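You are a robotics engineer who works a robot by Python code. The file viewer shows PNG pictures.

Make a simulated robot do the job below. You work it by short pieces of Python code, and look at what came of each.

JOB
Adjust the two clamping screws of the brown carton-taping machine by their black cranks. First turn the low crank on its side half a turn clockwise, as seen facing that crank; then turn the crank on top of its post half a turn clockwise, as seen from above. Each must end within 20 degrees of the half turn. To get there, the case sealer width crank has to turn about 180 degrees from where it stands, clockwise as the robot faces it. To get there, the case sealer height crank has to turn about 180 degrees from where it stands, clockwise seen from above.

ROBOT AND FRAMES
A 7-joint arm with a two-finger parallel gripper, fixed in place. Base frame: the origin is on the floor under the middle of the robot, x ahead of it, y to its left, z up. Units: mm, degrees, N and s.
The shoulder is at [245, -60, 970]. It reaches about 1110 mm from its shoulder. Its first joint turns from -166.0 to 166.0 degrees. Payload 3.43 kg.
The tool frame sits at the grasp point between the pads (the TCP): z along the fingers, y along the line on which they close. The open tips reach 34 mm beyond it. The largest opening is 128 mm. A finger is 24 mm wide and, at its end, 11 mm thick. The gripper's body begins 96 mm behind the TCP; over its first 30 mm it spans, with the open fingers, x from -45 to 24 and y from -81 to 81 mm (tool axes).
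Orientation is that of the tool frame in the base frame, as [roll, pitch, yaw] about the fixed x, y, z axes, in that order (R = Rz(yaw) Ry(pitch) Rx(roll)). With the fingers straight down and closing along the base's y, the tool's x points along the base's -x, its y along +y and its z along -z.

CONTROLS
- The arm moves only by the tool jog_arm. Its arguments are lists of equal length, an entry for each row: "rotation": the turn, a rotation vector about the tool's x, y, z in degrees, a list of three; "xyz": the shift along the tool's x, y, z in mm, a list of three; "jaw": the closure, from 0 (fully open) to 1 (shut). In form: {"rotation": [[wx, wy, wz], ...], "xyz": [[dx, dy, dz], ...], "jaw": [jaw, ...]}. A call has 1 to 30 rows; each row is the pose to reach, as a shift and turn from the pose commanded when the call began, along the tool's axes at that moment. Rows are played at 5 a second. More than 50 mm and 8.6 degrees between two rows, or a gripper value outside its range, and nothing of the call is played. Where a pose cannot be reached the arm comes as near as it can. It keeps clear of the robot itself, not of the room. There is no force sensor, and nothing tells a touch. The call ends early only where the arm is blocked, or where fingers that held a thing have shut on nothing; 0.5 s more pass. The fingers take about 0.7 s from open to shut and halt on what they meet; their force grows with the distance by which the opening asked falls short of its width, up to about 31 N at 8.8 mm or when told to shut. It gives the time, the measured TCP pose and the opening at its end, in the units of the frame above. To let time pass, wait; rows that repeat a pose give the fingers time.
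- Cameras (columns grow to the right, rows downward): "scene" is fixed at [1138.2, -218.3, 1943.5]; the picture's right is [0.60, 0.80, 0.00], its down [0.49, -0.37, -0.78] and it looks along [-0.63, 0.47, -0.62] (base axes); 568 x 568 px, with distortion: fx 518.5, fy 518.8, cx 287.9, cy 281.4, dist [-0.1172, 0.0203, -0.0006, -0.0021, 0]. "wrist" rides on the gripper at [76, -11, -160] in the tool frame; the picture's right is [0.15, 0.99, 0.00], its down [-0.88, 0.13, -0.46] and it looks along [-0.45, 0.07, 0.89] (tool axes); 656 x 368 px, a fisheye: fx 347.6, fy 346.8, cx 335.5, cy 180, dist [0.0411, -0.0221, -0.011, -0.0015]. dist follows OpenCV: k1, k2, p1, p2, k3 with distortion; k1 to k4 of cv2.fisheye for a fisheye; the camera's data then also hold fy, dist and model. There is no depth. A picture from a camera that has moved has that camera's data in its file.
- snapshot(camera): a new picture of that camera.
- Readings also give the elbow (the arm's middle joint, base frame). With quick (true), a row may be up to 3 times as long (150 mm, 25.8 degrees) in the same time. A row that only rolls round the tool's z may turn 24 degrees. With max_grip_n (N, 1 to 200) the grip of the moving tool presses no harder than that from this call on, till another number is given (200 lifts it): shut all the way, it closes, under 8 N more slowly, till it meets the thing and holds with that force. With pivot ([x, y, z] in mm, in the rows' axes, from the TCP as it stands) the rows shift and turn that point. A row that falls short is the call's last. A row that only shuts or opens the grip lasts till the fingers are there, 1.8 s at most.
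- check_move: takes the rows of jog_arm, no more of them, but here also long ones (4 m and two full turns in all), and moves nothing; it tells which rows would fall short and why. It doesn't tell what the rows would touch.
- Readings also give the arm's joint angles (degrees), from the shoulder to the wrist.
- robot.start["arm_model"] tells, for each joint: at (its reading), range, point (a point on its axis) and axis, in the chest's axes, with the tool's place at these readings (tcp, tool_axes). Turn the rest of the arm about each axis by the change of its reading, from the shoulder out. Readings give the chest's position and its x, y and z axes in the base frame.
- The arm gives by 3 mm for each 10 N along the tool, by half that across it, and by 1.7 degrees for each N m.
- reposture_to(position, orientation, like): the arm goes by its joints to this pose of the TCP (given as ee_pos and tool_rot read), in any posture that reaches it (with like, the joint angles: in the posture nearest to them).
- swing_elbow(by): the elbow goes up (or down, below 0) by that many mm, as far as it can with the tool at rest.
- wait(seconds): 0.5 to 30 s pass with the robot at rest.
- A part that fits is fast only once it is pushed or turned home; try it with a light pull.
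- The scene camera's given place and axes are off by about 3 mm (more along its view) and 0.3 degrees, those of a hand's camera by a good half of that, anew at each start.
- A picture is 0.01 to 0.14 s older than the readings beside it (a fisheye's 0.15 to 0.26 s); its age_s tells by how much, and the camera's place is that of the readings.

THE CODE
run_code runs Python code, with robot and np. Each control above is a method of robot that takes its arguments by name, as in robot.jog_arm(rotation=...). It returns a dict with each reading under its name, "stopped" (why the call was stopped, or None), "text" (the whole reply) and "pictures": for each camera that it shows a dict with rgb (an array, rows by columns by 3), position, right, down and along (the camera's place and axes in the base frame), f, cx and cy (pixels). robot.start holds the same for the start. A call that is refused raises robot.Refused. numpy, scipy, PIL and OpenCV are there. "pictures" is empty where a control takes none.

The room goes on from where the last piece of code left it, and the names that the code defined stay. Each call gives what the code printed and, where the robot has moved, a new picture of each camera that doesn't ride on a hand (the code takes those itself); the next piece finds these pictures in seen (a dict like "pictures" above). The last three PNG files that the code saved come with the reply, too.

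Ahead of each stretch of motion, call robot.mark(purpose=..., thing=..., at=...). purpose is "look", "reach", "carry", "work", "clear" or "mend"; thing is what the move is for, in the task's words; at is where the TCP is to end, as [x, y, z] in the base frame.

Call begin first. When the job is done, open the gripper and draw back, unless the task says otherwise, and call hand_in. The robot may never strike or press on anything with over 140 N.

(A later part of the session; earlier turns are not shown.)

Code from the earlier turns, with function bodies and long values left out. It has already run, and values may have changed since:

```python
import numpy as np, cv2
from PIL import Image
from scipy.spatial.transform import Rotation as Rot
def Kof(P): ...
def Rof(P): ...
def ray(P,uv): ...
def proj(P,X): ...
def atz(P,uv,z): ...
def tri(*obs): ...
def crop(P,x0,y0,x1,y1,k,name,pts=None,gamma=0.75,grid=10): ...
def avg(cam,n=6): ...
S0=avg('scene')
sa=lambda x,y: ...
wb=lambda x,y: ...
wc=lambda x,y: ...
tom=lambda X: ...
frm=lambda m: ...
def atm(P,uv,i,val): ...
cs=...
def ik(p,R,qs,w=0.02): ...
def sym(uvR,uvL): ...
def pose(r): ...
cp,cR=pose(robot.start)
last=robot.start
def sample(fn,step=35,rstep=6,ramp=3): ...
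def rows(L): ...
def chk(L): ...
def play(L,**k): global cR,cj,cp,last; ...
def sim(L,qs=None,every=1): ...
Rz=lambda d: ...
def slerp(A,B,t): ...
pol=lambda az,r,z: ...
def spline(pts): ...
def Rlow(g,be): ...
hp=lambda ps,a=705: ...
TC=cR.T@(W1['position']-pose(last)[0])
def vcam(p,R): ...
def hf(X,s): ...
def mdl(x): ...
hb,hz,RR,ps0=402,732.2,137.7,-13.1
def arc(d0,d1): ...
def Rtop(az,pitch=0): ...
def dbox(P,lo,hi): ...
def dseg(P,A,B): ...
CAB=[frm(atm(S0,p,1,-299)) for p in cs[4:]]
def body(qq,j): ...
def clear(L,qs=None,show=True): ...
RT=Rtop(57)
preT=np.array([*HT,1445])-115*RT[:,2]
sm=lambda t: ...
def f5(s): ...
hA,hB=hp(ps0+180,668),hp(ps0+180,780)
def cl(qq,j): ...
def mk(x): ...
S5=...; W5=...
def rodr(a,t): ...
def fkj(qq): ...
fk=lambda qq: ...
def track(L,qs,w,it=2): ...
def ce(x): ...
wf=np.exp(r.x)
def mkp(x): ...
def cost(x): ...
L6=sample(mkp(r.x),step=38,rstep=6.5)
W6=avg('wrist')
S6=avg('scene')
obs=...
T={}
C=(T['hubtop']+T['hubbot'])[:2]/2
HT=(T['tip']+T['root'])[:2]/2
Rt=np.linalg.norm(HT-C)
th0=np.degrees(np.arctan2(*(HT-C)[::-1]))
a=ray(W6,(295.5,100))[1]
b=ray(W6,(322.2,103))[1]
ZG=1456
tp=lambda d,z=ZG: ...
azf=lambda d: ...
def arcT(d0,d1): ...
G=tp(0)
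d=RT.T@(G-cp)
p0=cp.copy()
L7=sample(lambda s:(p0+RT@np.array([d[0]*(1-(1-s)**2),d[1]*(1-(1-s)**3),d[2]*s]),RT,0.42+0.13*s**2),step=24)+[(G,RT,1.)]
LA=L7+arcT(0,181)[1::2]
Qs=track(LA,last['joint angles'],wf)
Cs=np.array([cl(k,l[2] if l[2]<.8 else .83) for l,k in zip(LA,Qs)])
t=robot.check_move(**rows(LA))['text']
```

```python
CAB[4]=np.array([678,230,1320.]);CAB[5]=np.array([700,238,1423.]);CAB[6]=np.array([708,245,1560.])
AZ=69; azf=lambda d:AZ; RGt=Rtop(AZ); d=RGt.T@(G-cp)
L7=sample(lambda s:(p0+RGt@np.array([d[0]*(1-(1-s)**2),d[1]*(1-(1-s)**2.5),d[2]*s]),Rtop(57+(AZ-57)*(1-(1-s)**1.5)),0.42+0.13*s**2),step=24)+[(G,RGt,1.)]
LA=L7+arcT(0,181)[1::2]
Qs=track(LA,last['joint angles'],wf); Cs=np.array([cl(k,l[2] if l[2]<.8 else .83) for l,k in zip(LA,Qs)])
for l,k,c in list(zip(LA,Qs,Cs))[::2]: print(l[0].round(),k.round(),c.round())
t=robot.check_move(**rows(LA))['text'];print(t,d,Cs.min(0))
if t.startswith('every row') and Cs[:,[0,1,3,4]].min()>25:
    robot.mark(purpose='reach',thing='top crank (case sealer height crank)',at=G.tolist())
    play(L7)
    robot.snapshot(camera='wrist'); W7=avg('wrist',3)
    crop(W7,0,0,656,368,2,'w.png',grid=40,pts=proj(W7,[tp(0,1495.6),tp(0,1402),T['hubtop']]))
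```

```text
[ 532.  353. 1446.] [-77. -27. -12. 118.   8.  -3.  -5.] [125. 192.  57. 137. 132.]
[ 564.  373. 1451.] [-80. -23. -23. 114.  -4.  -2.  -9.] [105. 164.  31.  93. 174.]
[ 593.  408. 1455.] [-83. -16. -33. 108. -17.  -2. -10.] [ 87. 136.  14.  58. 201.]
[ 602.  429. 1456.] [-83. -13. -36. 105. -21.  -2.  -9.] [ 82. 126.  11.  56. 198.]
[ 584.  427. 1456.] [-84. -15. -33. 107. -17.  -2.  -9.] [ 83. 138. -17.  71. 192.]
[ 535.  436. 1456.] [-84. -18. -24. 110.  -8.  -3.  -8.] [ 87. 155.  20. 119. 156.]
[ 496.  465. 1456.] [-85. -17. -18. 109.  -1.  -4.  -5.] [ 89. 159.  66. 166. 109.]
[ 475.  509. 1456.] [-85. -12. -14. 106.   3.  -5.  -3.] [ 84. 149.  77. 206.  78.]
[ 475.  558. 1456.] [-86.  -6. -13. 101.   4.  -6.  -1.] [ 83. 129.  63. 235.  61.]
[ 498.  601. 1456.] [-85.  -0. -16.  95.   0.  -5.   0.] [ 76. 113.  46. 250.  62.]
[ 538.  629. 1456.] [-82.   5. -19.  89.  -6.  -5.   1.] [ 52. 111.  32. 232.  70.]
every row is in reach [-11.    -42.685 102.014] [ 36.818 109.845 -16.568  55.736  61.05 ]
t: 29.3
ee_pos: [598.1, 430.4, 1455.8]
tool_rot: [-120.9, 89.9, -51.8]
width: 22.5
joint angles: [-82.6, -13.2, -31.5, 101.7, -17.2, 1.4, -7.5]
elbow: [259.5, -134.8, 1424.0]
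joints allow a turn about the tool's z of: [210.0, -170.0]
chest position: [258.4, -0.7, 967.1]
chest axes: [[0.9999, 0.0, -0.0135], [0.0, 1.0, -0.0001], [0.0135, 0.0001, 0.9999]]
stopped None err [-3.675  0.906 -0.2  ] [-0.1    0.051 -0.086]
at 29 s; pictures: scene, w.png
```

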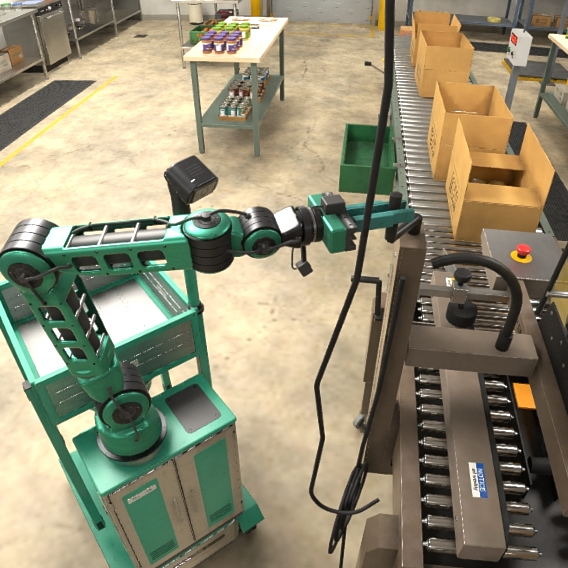

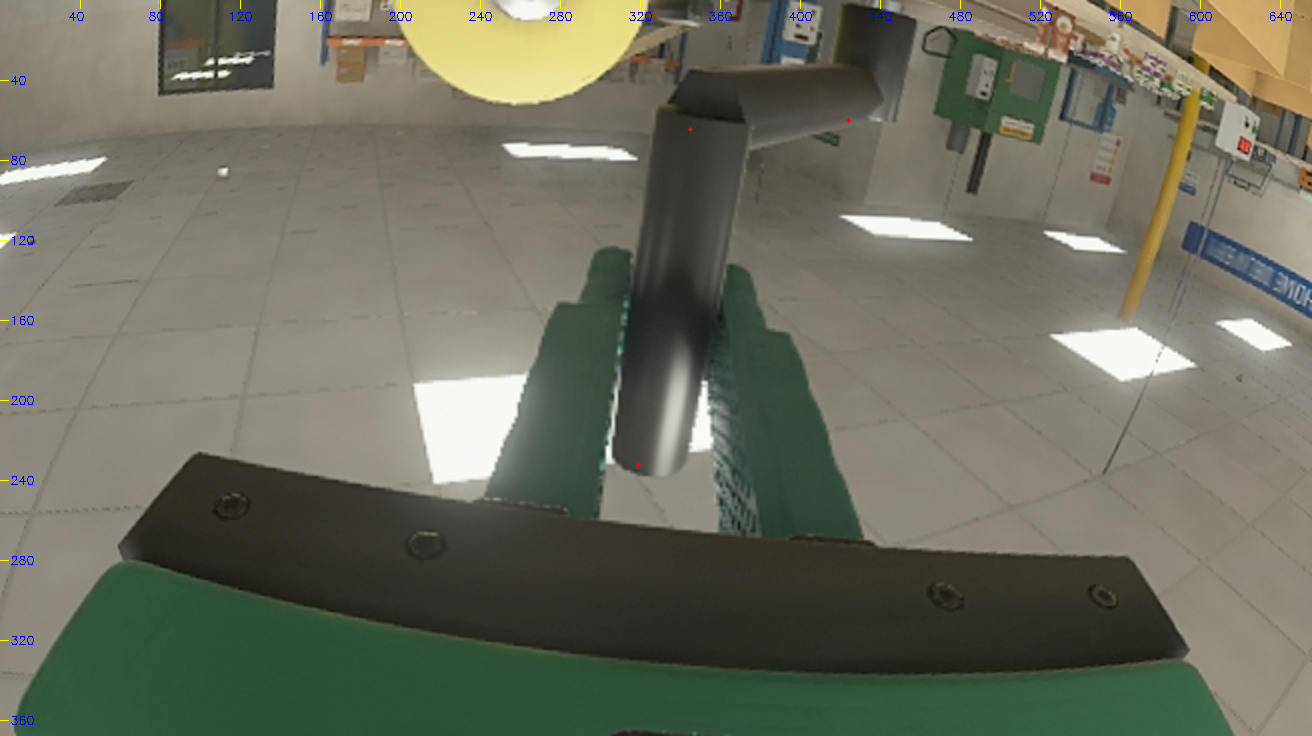

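```python
S7=avg('scene')
crop(W7,290,0,480,110,7,'a.png')
p7,R7=pose(last); p6=np.array([524.0,350.9,1443.5]); R6=Rot.from_euler('xyz',[145.4,89.8,-157.5],degrees=True).as_matrix()
crop(S6,320,180,430,260,10,'b.png',pts=proj(S6,[p6+R6@[x,s*y,34] for s in(-1,1) for x in(-12,12) for y in(37.2,48)]))
crop(S7,360,175,440,255,10,'c.png',pts=np.r_[proj(S7,[p7+R7@[x,s*y,34] for s in(-1,1) for x in(-12,12) for y in(11.2,22)]),[[395.3,194]]])
print(W7['position'],p7+R7@TC,W6['position'],p6+R6@TC)
for n,uv in[('hubtop',(430.5,58)),('hubbot',(439.7,5)),('tip',(324,229.5))]:
    print(n,tri(obs[n][1],(W7,uv)),tri(obs[n][0],(W7,uv)),tri(*obs[n],(W7,uv)))
```

```text
[ 551.2  276.6 1380.2] [ 550.083  277.18  1379.52 ] [ 445.6  208.8 1369.2] [ 444.871  211.029 1367.503]
hubtop (array([ 571.788,  517.509, 1398.017]), [0.8, 0.8]) (array([ 573.851,  536.805, 1398.17 ]), [0.5, 0.5]) (array([ 575.792,  533.384, 1399.48 ]), [0.9, 2.4, 2.8])
hubbot (array([ 572.613,  516.519, 1362.107]), [1.4, 1.4]) (array([ 573.803,  537.073, 1360.191]), [1.5, 1.5]) (array([ 576.146,  532.597, 1362.25 ]), [2.2, 2.7, 3.4])
tip (array([ 598.592,  426.606, 1492.297]), [1.4, 1.4]) (array([ 599.236,  431.368, 1494.269]), [0.2, 0.2]) (array([ 600.209,  430.079, 1494.745]), [0.5, 1.6, 1.6])
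at 29 s; pictures: a.png, b.png, c.png
```

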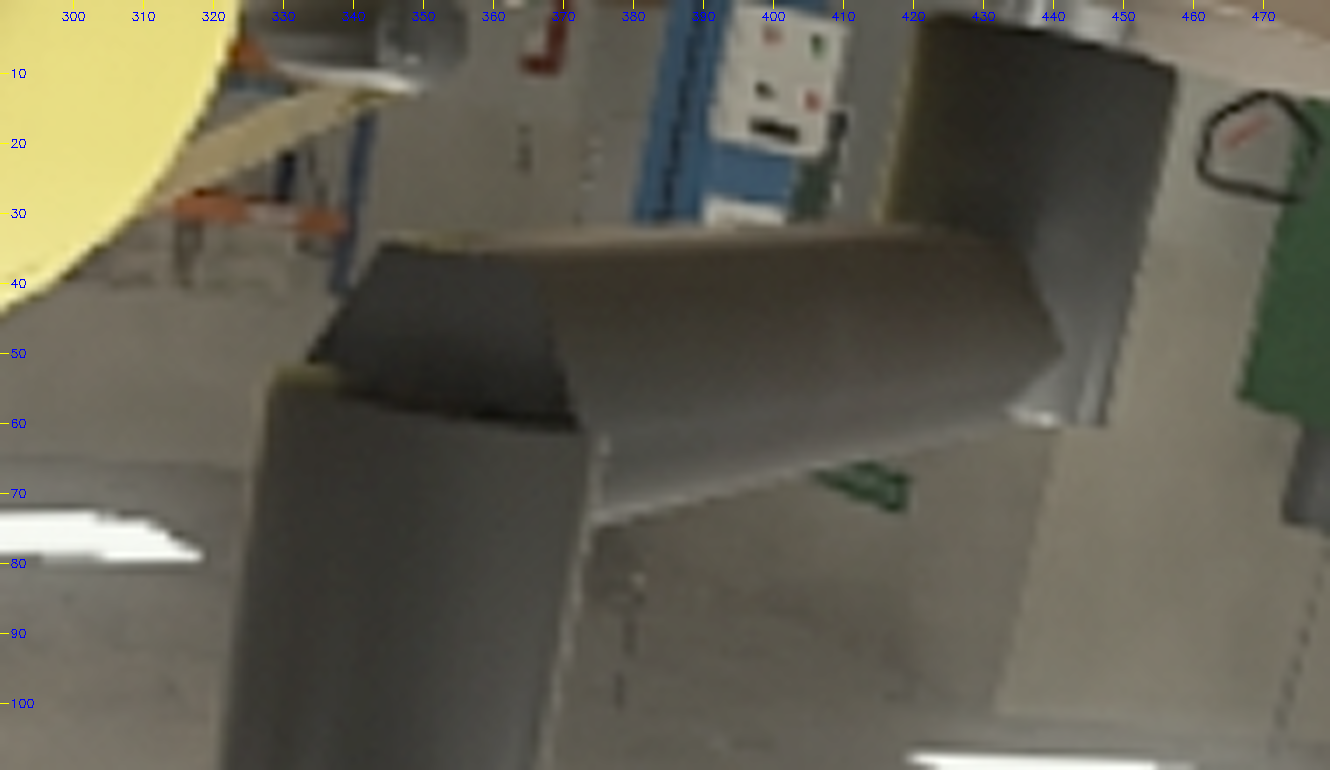

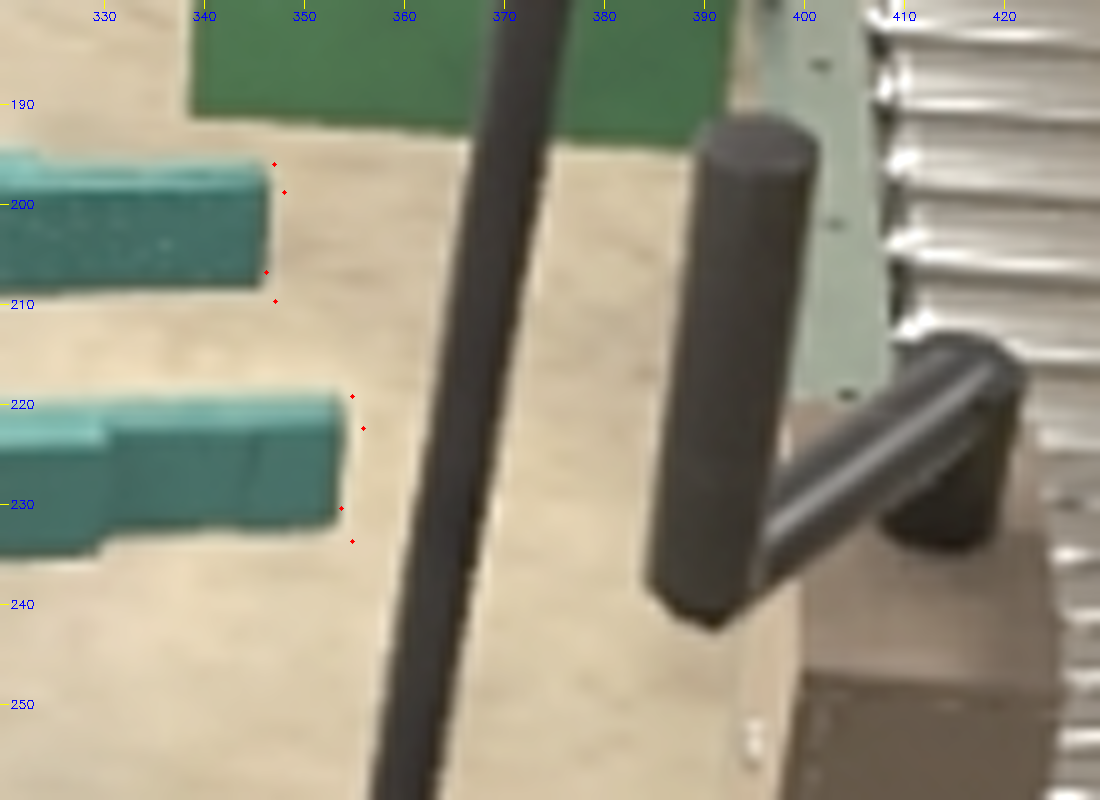

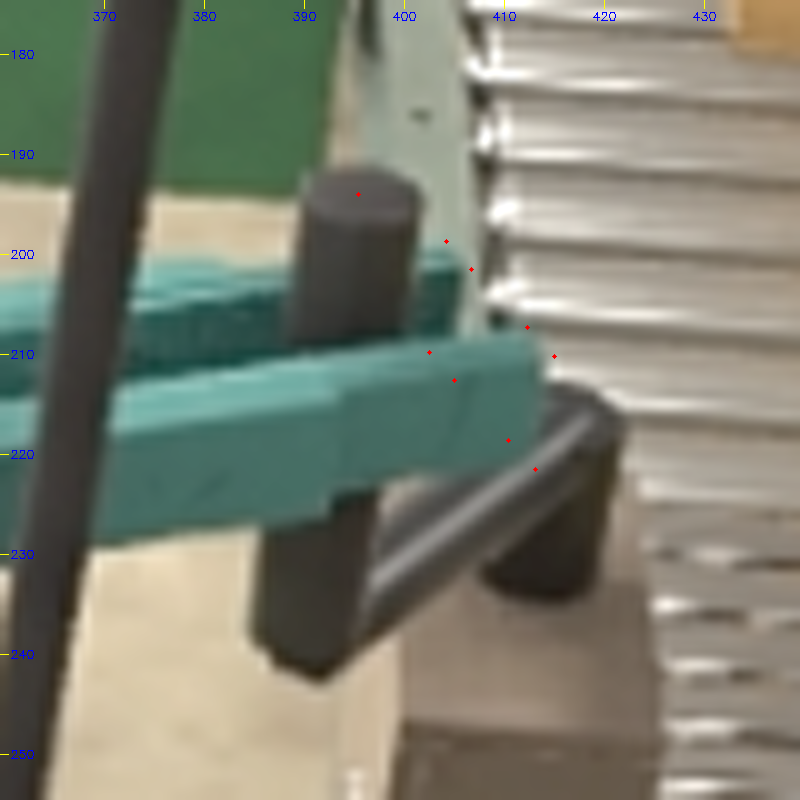

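```python
C=np.array([575.,534.5]); Rt=105.5; th0=-76.6
L=arcT(0,140); t=robot.check_move(**rows(L))['text'];print(len(L),t)
if t.startswith('every row'):
    robot.mark(purpose='work',thing='top crank (case sealer height crank)',at=tp(180).tolist())
    play(L)
    robot.snapshot(camera='wrist'); W8=avg('wrist',3); S8=avg('scene')
    crop(W8,0,0,656,368,2,'w.png',grid=40,pts=proj(W8,[tp(140,1494.5),tp(140,1400),[*C,1399]]))
    crop(S8,290,120,440,260,7,'a.png',pts=proj(S8,[tp(140,1494.5),tp(140,1400),[*C,1399]]))
```

```text
22 every row is in reach
t: 34.1
ee_pos: [485.2, 596.9, 1455.3]
tool_rot: [-173.9, 89.9, -105.0]
width: 22.5
joint angles: [-85.4, -0.4, -11.5, 91.3, 5.0, -1.0, -0.7]
elbow: [254.6, -24.7, 1427.3]
joints allow a turn about the tool's z of: [170.0, -170.0]
chest position: [258.3, -0.9, 967.1]
chest axes: [[0.9999, 0.0, -0.0134], [0.0, 1.0, 0.0001], [0.0134, -0.0001, 0.9999]]
stopped None err [-5.103 -0.502 -0.7  ] [ 0.1    0.099 -0.011]
at 34 s; pictures: scene, w.png, a.png
```

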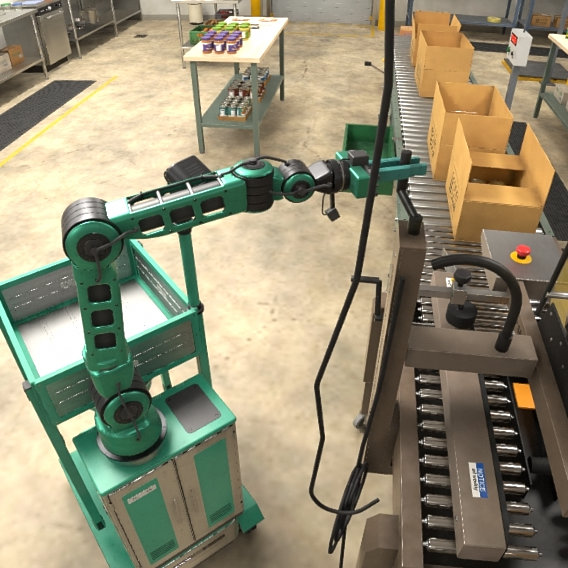

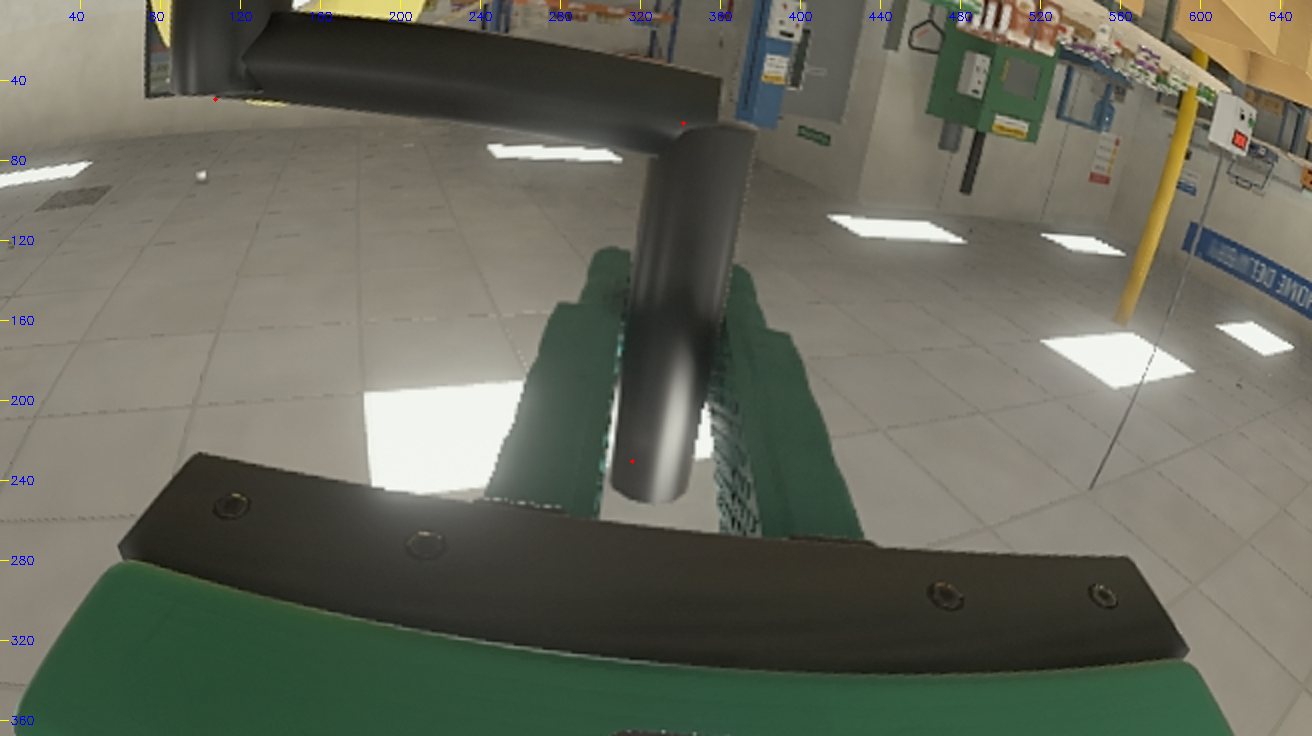

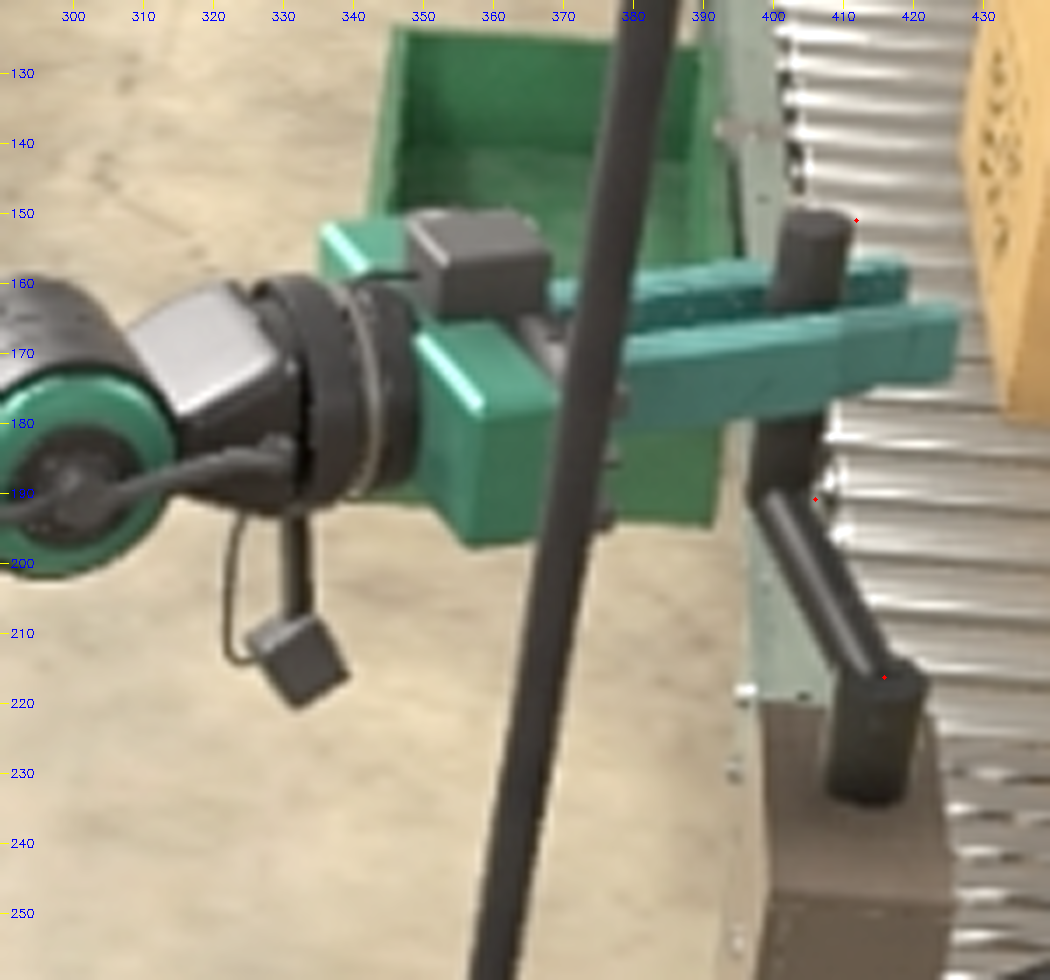

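```python
X,e=tri((S8,(406.3,151.7)),(W8,(324.3,242.5)));print(X,e,np.linalg.norm(X[:2]-C),(th0-np.degrees(np.arctan2(*(X[:2]-C)[::-1])))%360)
C=np.array([573.5,534.5]); off0=cp-(tp(134.5)+9*RGt[:,2]); print(off0)
def f(s):
    R=Rtop(AZ-7*s); return tp(134.5+47*s)+9*R[:,2]+off0*(1-s)**3,R,1.
L=sample(f,step=12.5,ramp=2)
Cs=np.array([cl(k,.83) for k in track(L,last['joint angles'],wf)]); t=robot.check_move(**rows(L))['text'];print(len(L),t,Cs.min(0))
if t.startswith('every row') and Cs[:,[0,1,3,4]].min()>25:
    play(L)
    robot.snapshot(camera='wrist'); W9=avg('wrist',3); S9=avg('scene')
    crop(W9,0,0,656,368,2,'w.png',grid=40,pts=proj(W9,[tp(180,1494.5),tp(180,1400),[*C,1399]]))
    crop(S9,320,120,470,260,7,'a.png',pts=proj(S9,[tp(180,1494.5),tp(180,1400),[*C,1399]]))
```

```text
[ 482.005  588.508 1493.002] [1.0, 1.0] 107.54012532009614 133.54629646524518
[3.914 0.005 0.   ]
8 every row is in reach [ 37.126 111.     43.347 255.099  50.128]
t: 35.9
ee_pos: [549.7, 649.9, 1456.5]
tool_rot: [174.8, 89.7, -123.2]
width: 22.1
joint angles: [-86.9, 9.4, -17.6, 79.9, 7.5, 1.3, 2.0]
elbow: [267.1, 53.5, 1412.3]
joints allow a turn about the tool's z of: [170.0, -180.0]
chest position: [258.2, -0.5, 967.1]
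chest axes: [[0.9999, 0.0, -0.0133], [0.0, 1.0, -0.0003], [0.0133, 0.0003, 0.9999]]
stopped None err [-6.271  4.221  0.5  ] [-0.     0.299  0.027]
at 36 s; pictures: scene, w.png, a.png
```

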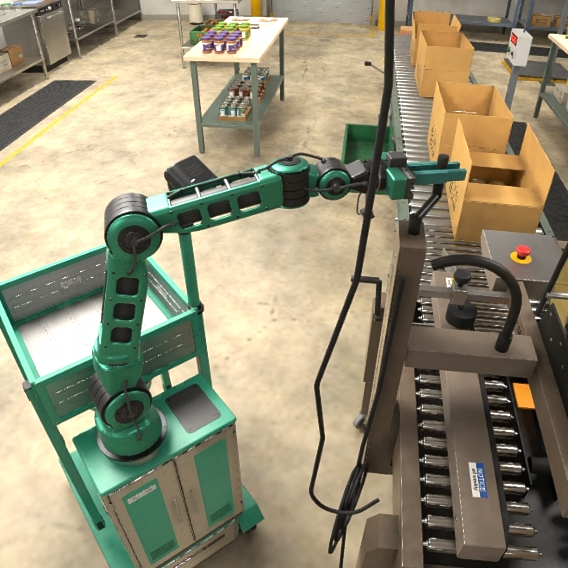

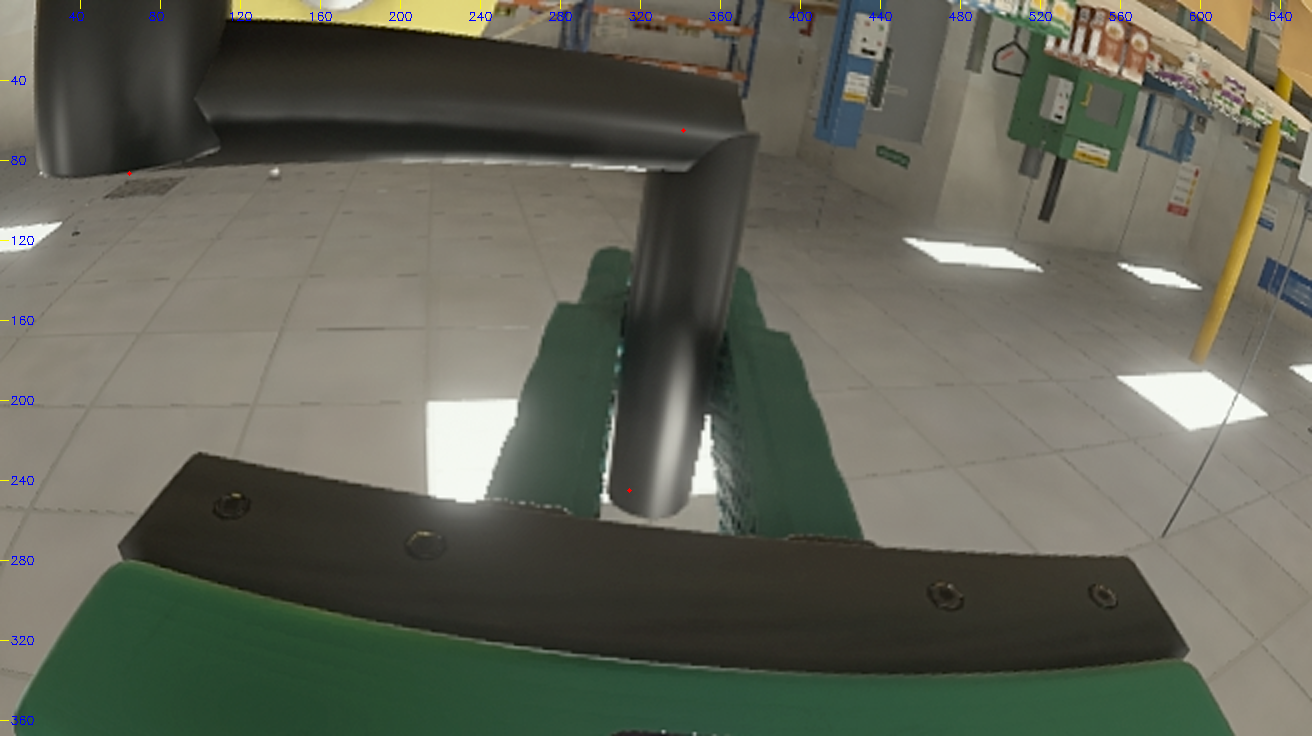

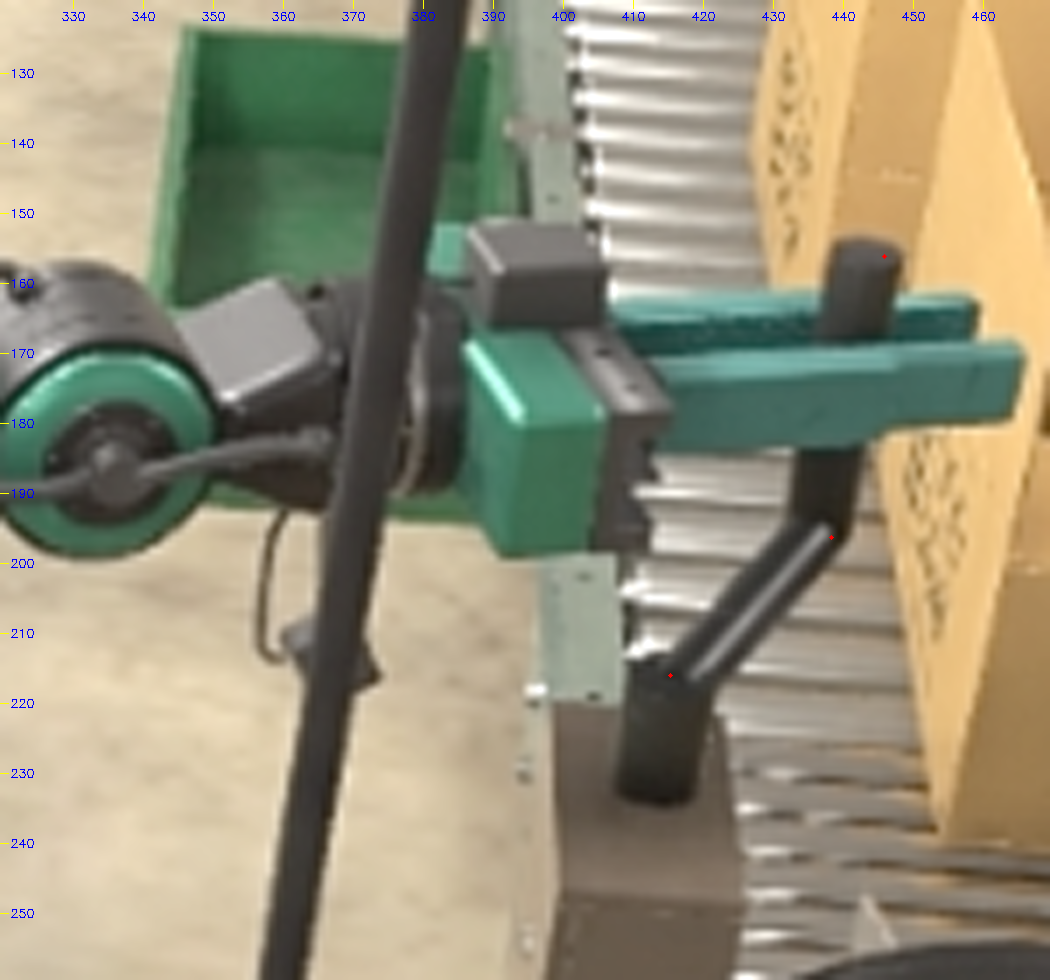

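```python
pe2=cp.copy(); Re2=cR.copy(); pf=pe2-165*Rtop(65)[:,2]
L=[(pe2,Re2,0.4)]+sample(lambda s:(pe2+(pf-pe2)*s,Rtop(62+3*s),0.4*(1-s)),step=32,ramp=2)
Cs=np.array([cl(k,l[2]) for l,k in zip(L,track(L,last['joint angles'],wf))]); t=robot.check_move(**rows(L))['text'];print(len(L),t,Cs.min(0))
if t.startswith('every row') and Cs[:,[0,1,3,4]].min()>25:
    robot.mark(purpose='clear',thing='top crank (case sealer height crank)',at=pf.tolist())
    play(L)
    robot.snapshot(camera='wrist'); W10=avg('wrist',3); S10=avg('scene')
    crop(W10,0,0,656,368,2,'w.png',grid=40,pts=proj(W10,[tp(180,1494.5),tp(180,1400),[*C,1399]]))
    crop(S10,320,130,480,340,6,'a.png',pts=proj(S10,[tp(180,1494.5),tp(180,1400),[*C,1399],hp(ps0+180,668),hp(ps0+180,762)]))
    Image.fromarray(np.hstack([S0['rgb'],S10['rgb'],np.clip(3*np.abs(S0['rgb'].astype(int)-S10['rgb']),0,255).astype(np.uint8)])).save('b.png')
    h=atz(S0,(416.2,216.3),1399); a=atz(S0,(395.3,194),1494)-h; b=atz(S10,(443.4,155.5),1494)-h
    print('top turn',(np.degrees(np.arctan2(a[1],a[0])-np.arctan2(b[1],b[0])))%360)
    X=tom(tri((S5,(351,277.7)),(W5,(336,83)))[0]); print('low turn',np.degrees(np.arctan2(X[1]-hb,hz-X[2]))-ps0)
```

```text
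8 every row is in reach [ 37.126 110.995  26.424 197.559  49.549]
t: 38.6
ee_pos: [485.3, 497.0, 1454.8]
tool_rot: [-5.9, 89.7, 59.1]
width: 128.1
joint angles: [-86.9, -12.4, -10.2, 102.9, 12.1, -1.7, -2.7]
elbow: [250.6, -120.4, 1421.7]
joints allow a turn about the tool's z of: [180.0, -170.0]
chest position: [258.5, -0.9, 967.1]
chest axes: [[0.9999, 0.0, -0.0136], [0.0, 1.0, 0.0001], [0.0136, -0.0001, 0.9999]]
stopped None err [-0.939  0.862 -1.2  ] [ 0.    -0.298 -0.031]
top turn 174.9412290690046
low turn 177.87893041701943
at 39 s; pictures: scene, w.png, a.png, b.png
```

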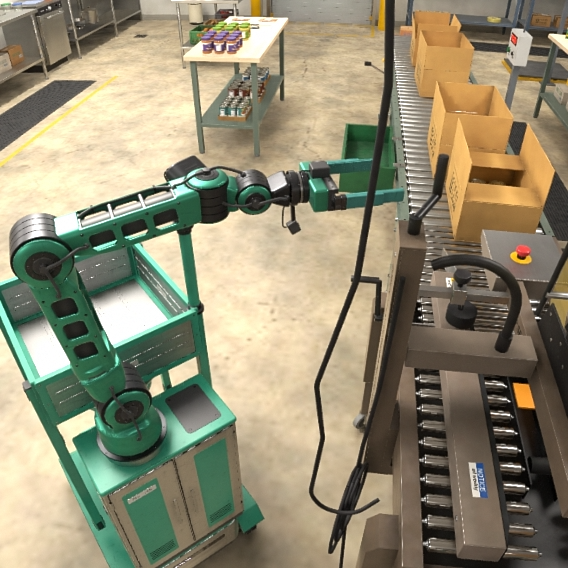

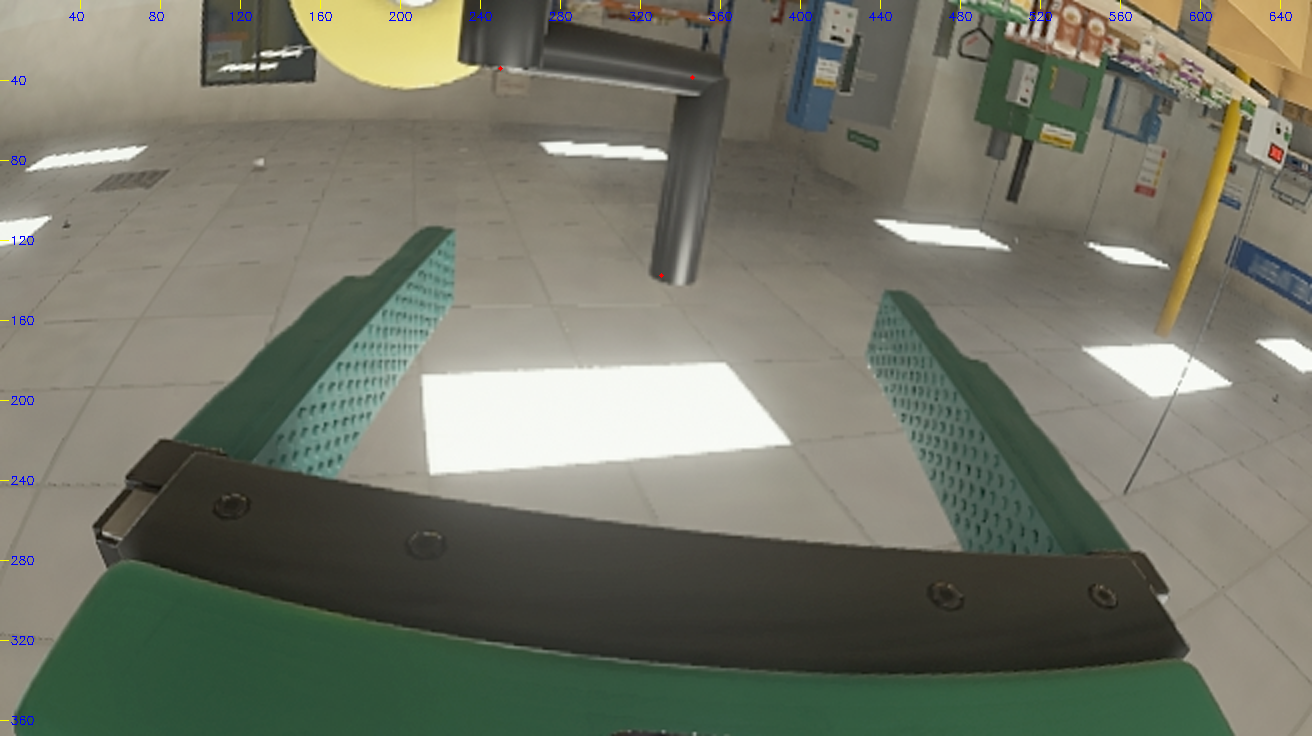

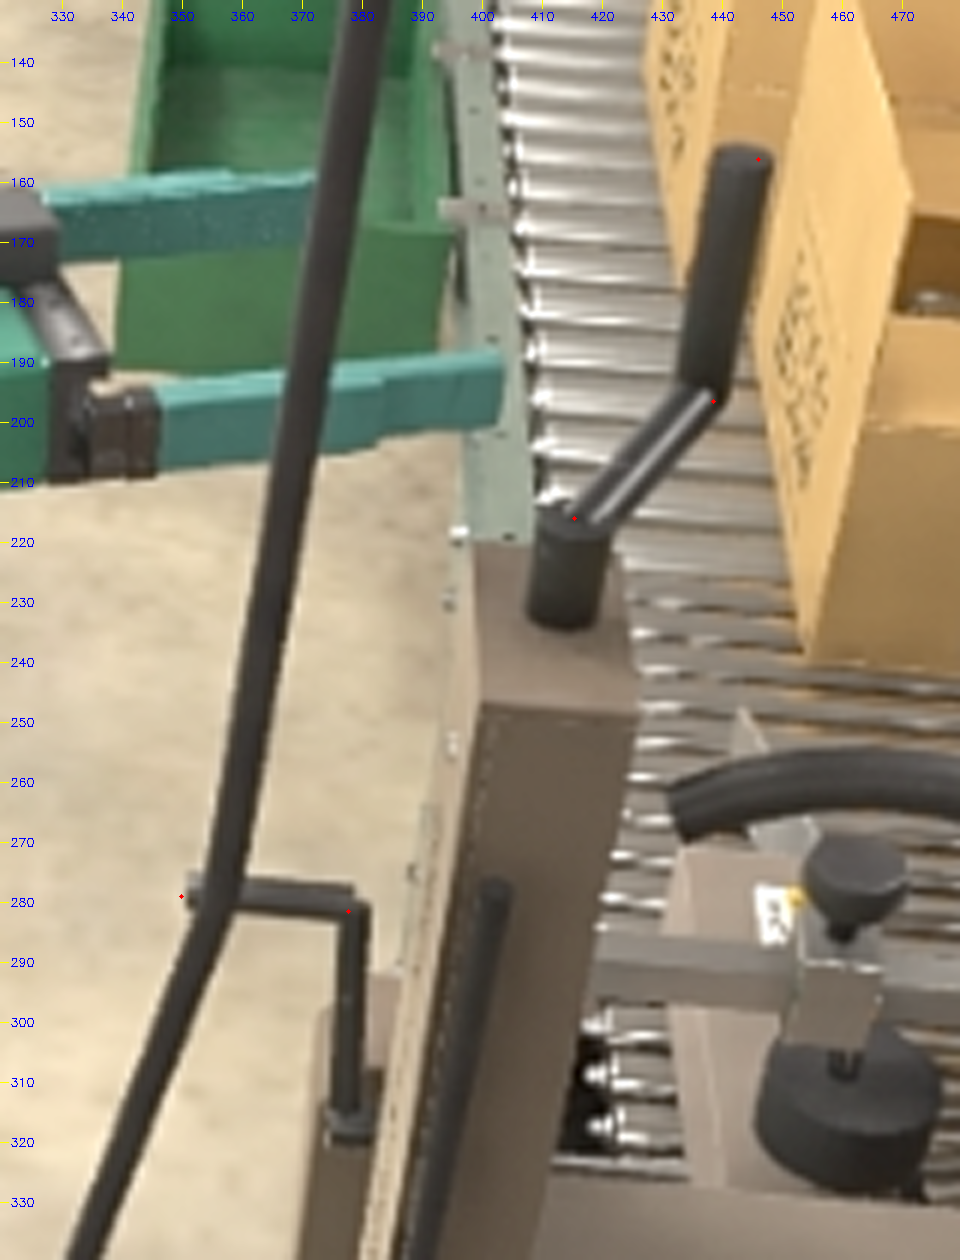

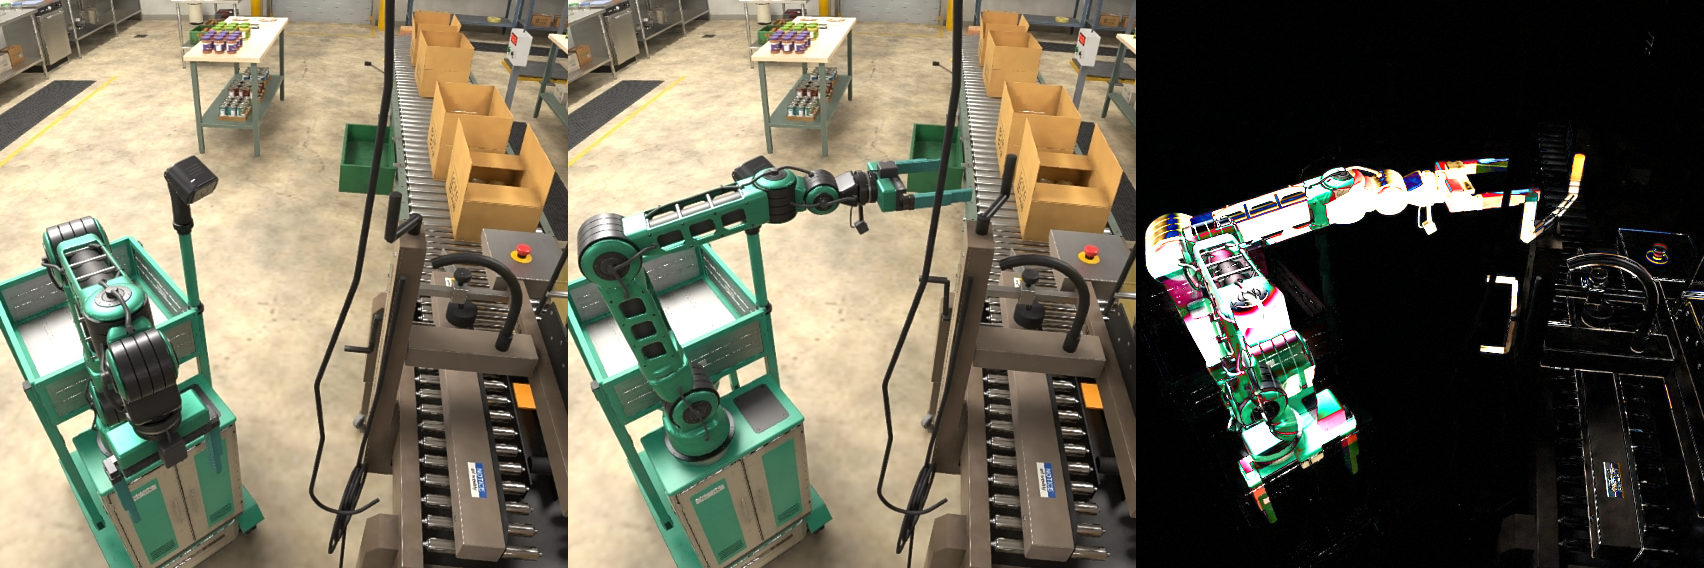

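```python
pe3=cp.copy(); R3=cR.copy(); pf=pe3-80*R3[:,2]+[0,0,15]
L=sample(lambda s:(pe3+(pf-pe3)*s,R3,0.),step=32,ramp=2)
Cs=np.array([cl(k,0) for k in track(L,last['joint angles'],wf)]); t=robot.check_move(**rows(L))['text'];print(len(L),t,Cs.min(0))
if t.startswith('every row') and Cs[:,[0,1,3,4]].min()>25:
    robot.mark(purpose='clear',thing='top crank (case sealer height crank)',at=pf.tolist())
    play(L)
    S11=avg('scene'); crop(S11,300,130,480,340,5,'a.png',pts=[[443.4,155.5],[351,277.7]])
```

```text
4 every row is in reach [ 85.654 148.26   34.902 196.905  61.375]
t: 39.9
ee_pos: [451.3, 423.8, 1470.2]
tool_rot: [-6.7, 89.8, 58.2]
width: 128.1
joint angles: [-87.5, -21.9, -5.5, 108.1, 17.5, 2.4, -3.8]
elbow: [244.2, -189.4, 1406.9]
joints allow a turn about the tool's z of: [180.0, -170.0]
chest position: [258.5, -0.8, 967.1]
chest axes: [[0.9999, 0.0, -0.0137], [0.0, 1.0, 0.0], [0.0137, 0.0, 0.9999]]
stopped None err [-1.129  0.166 -0.8  ] [ 0.1   -0.199 -0.024]
at 40 s; pictures: scene, a.png
```

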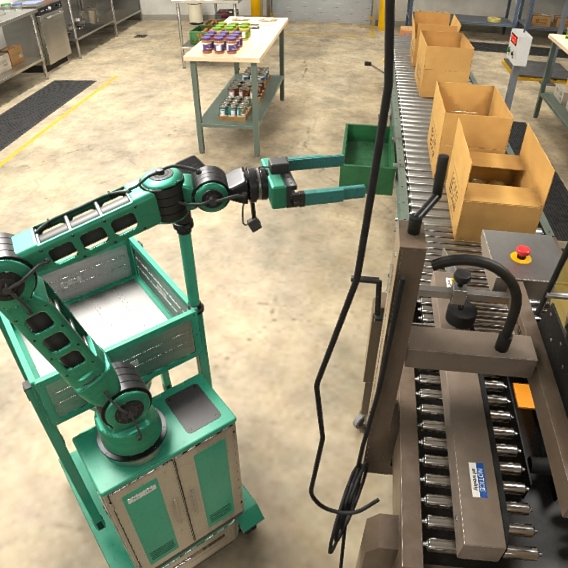

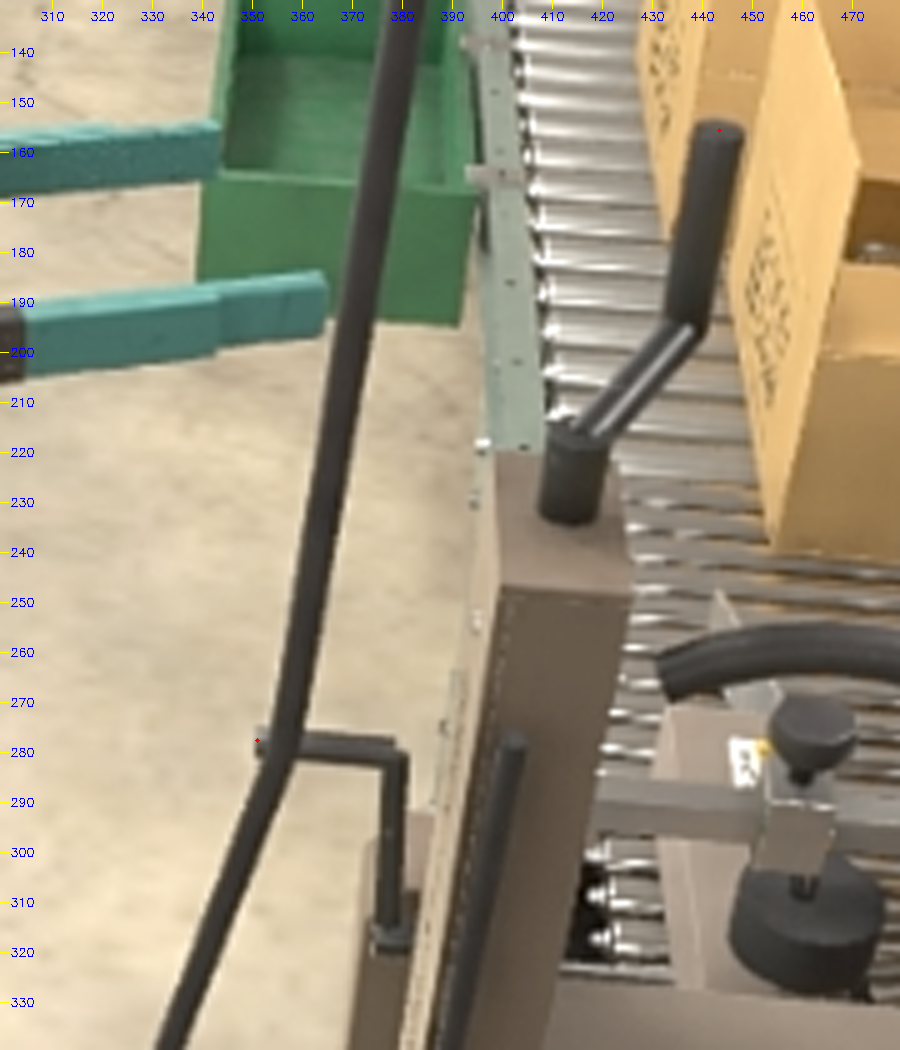

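Request:
hand_in()

```text
Handed in.
```

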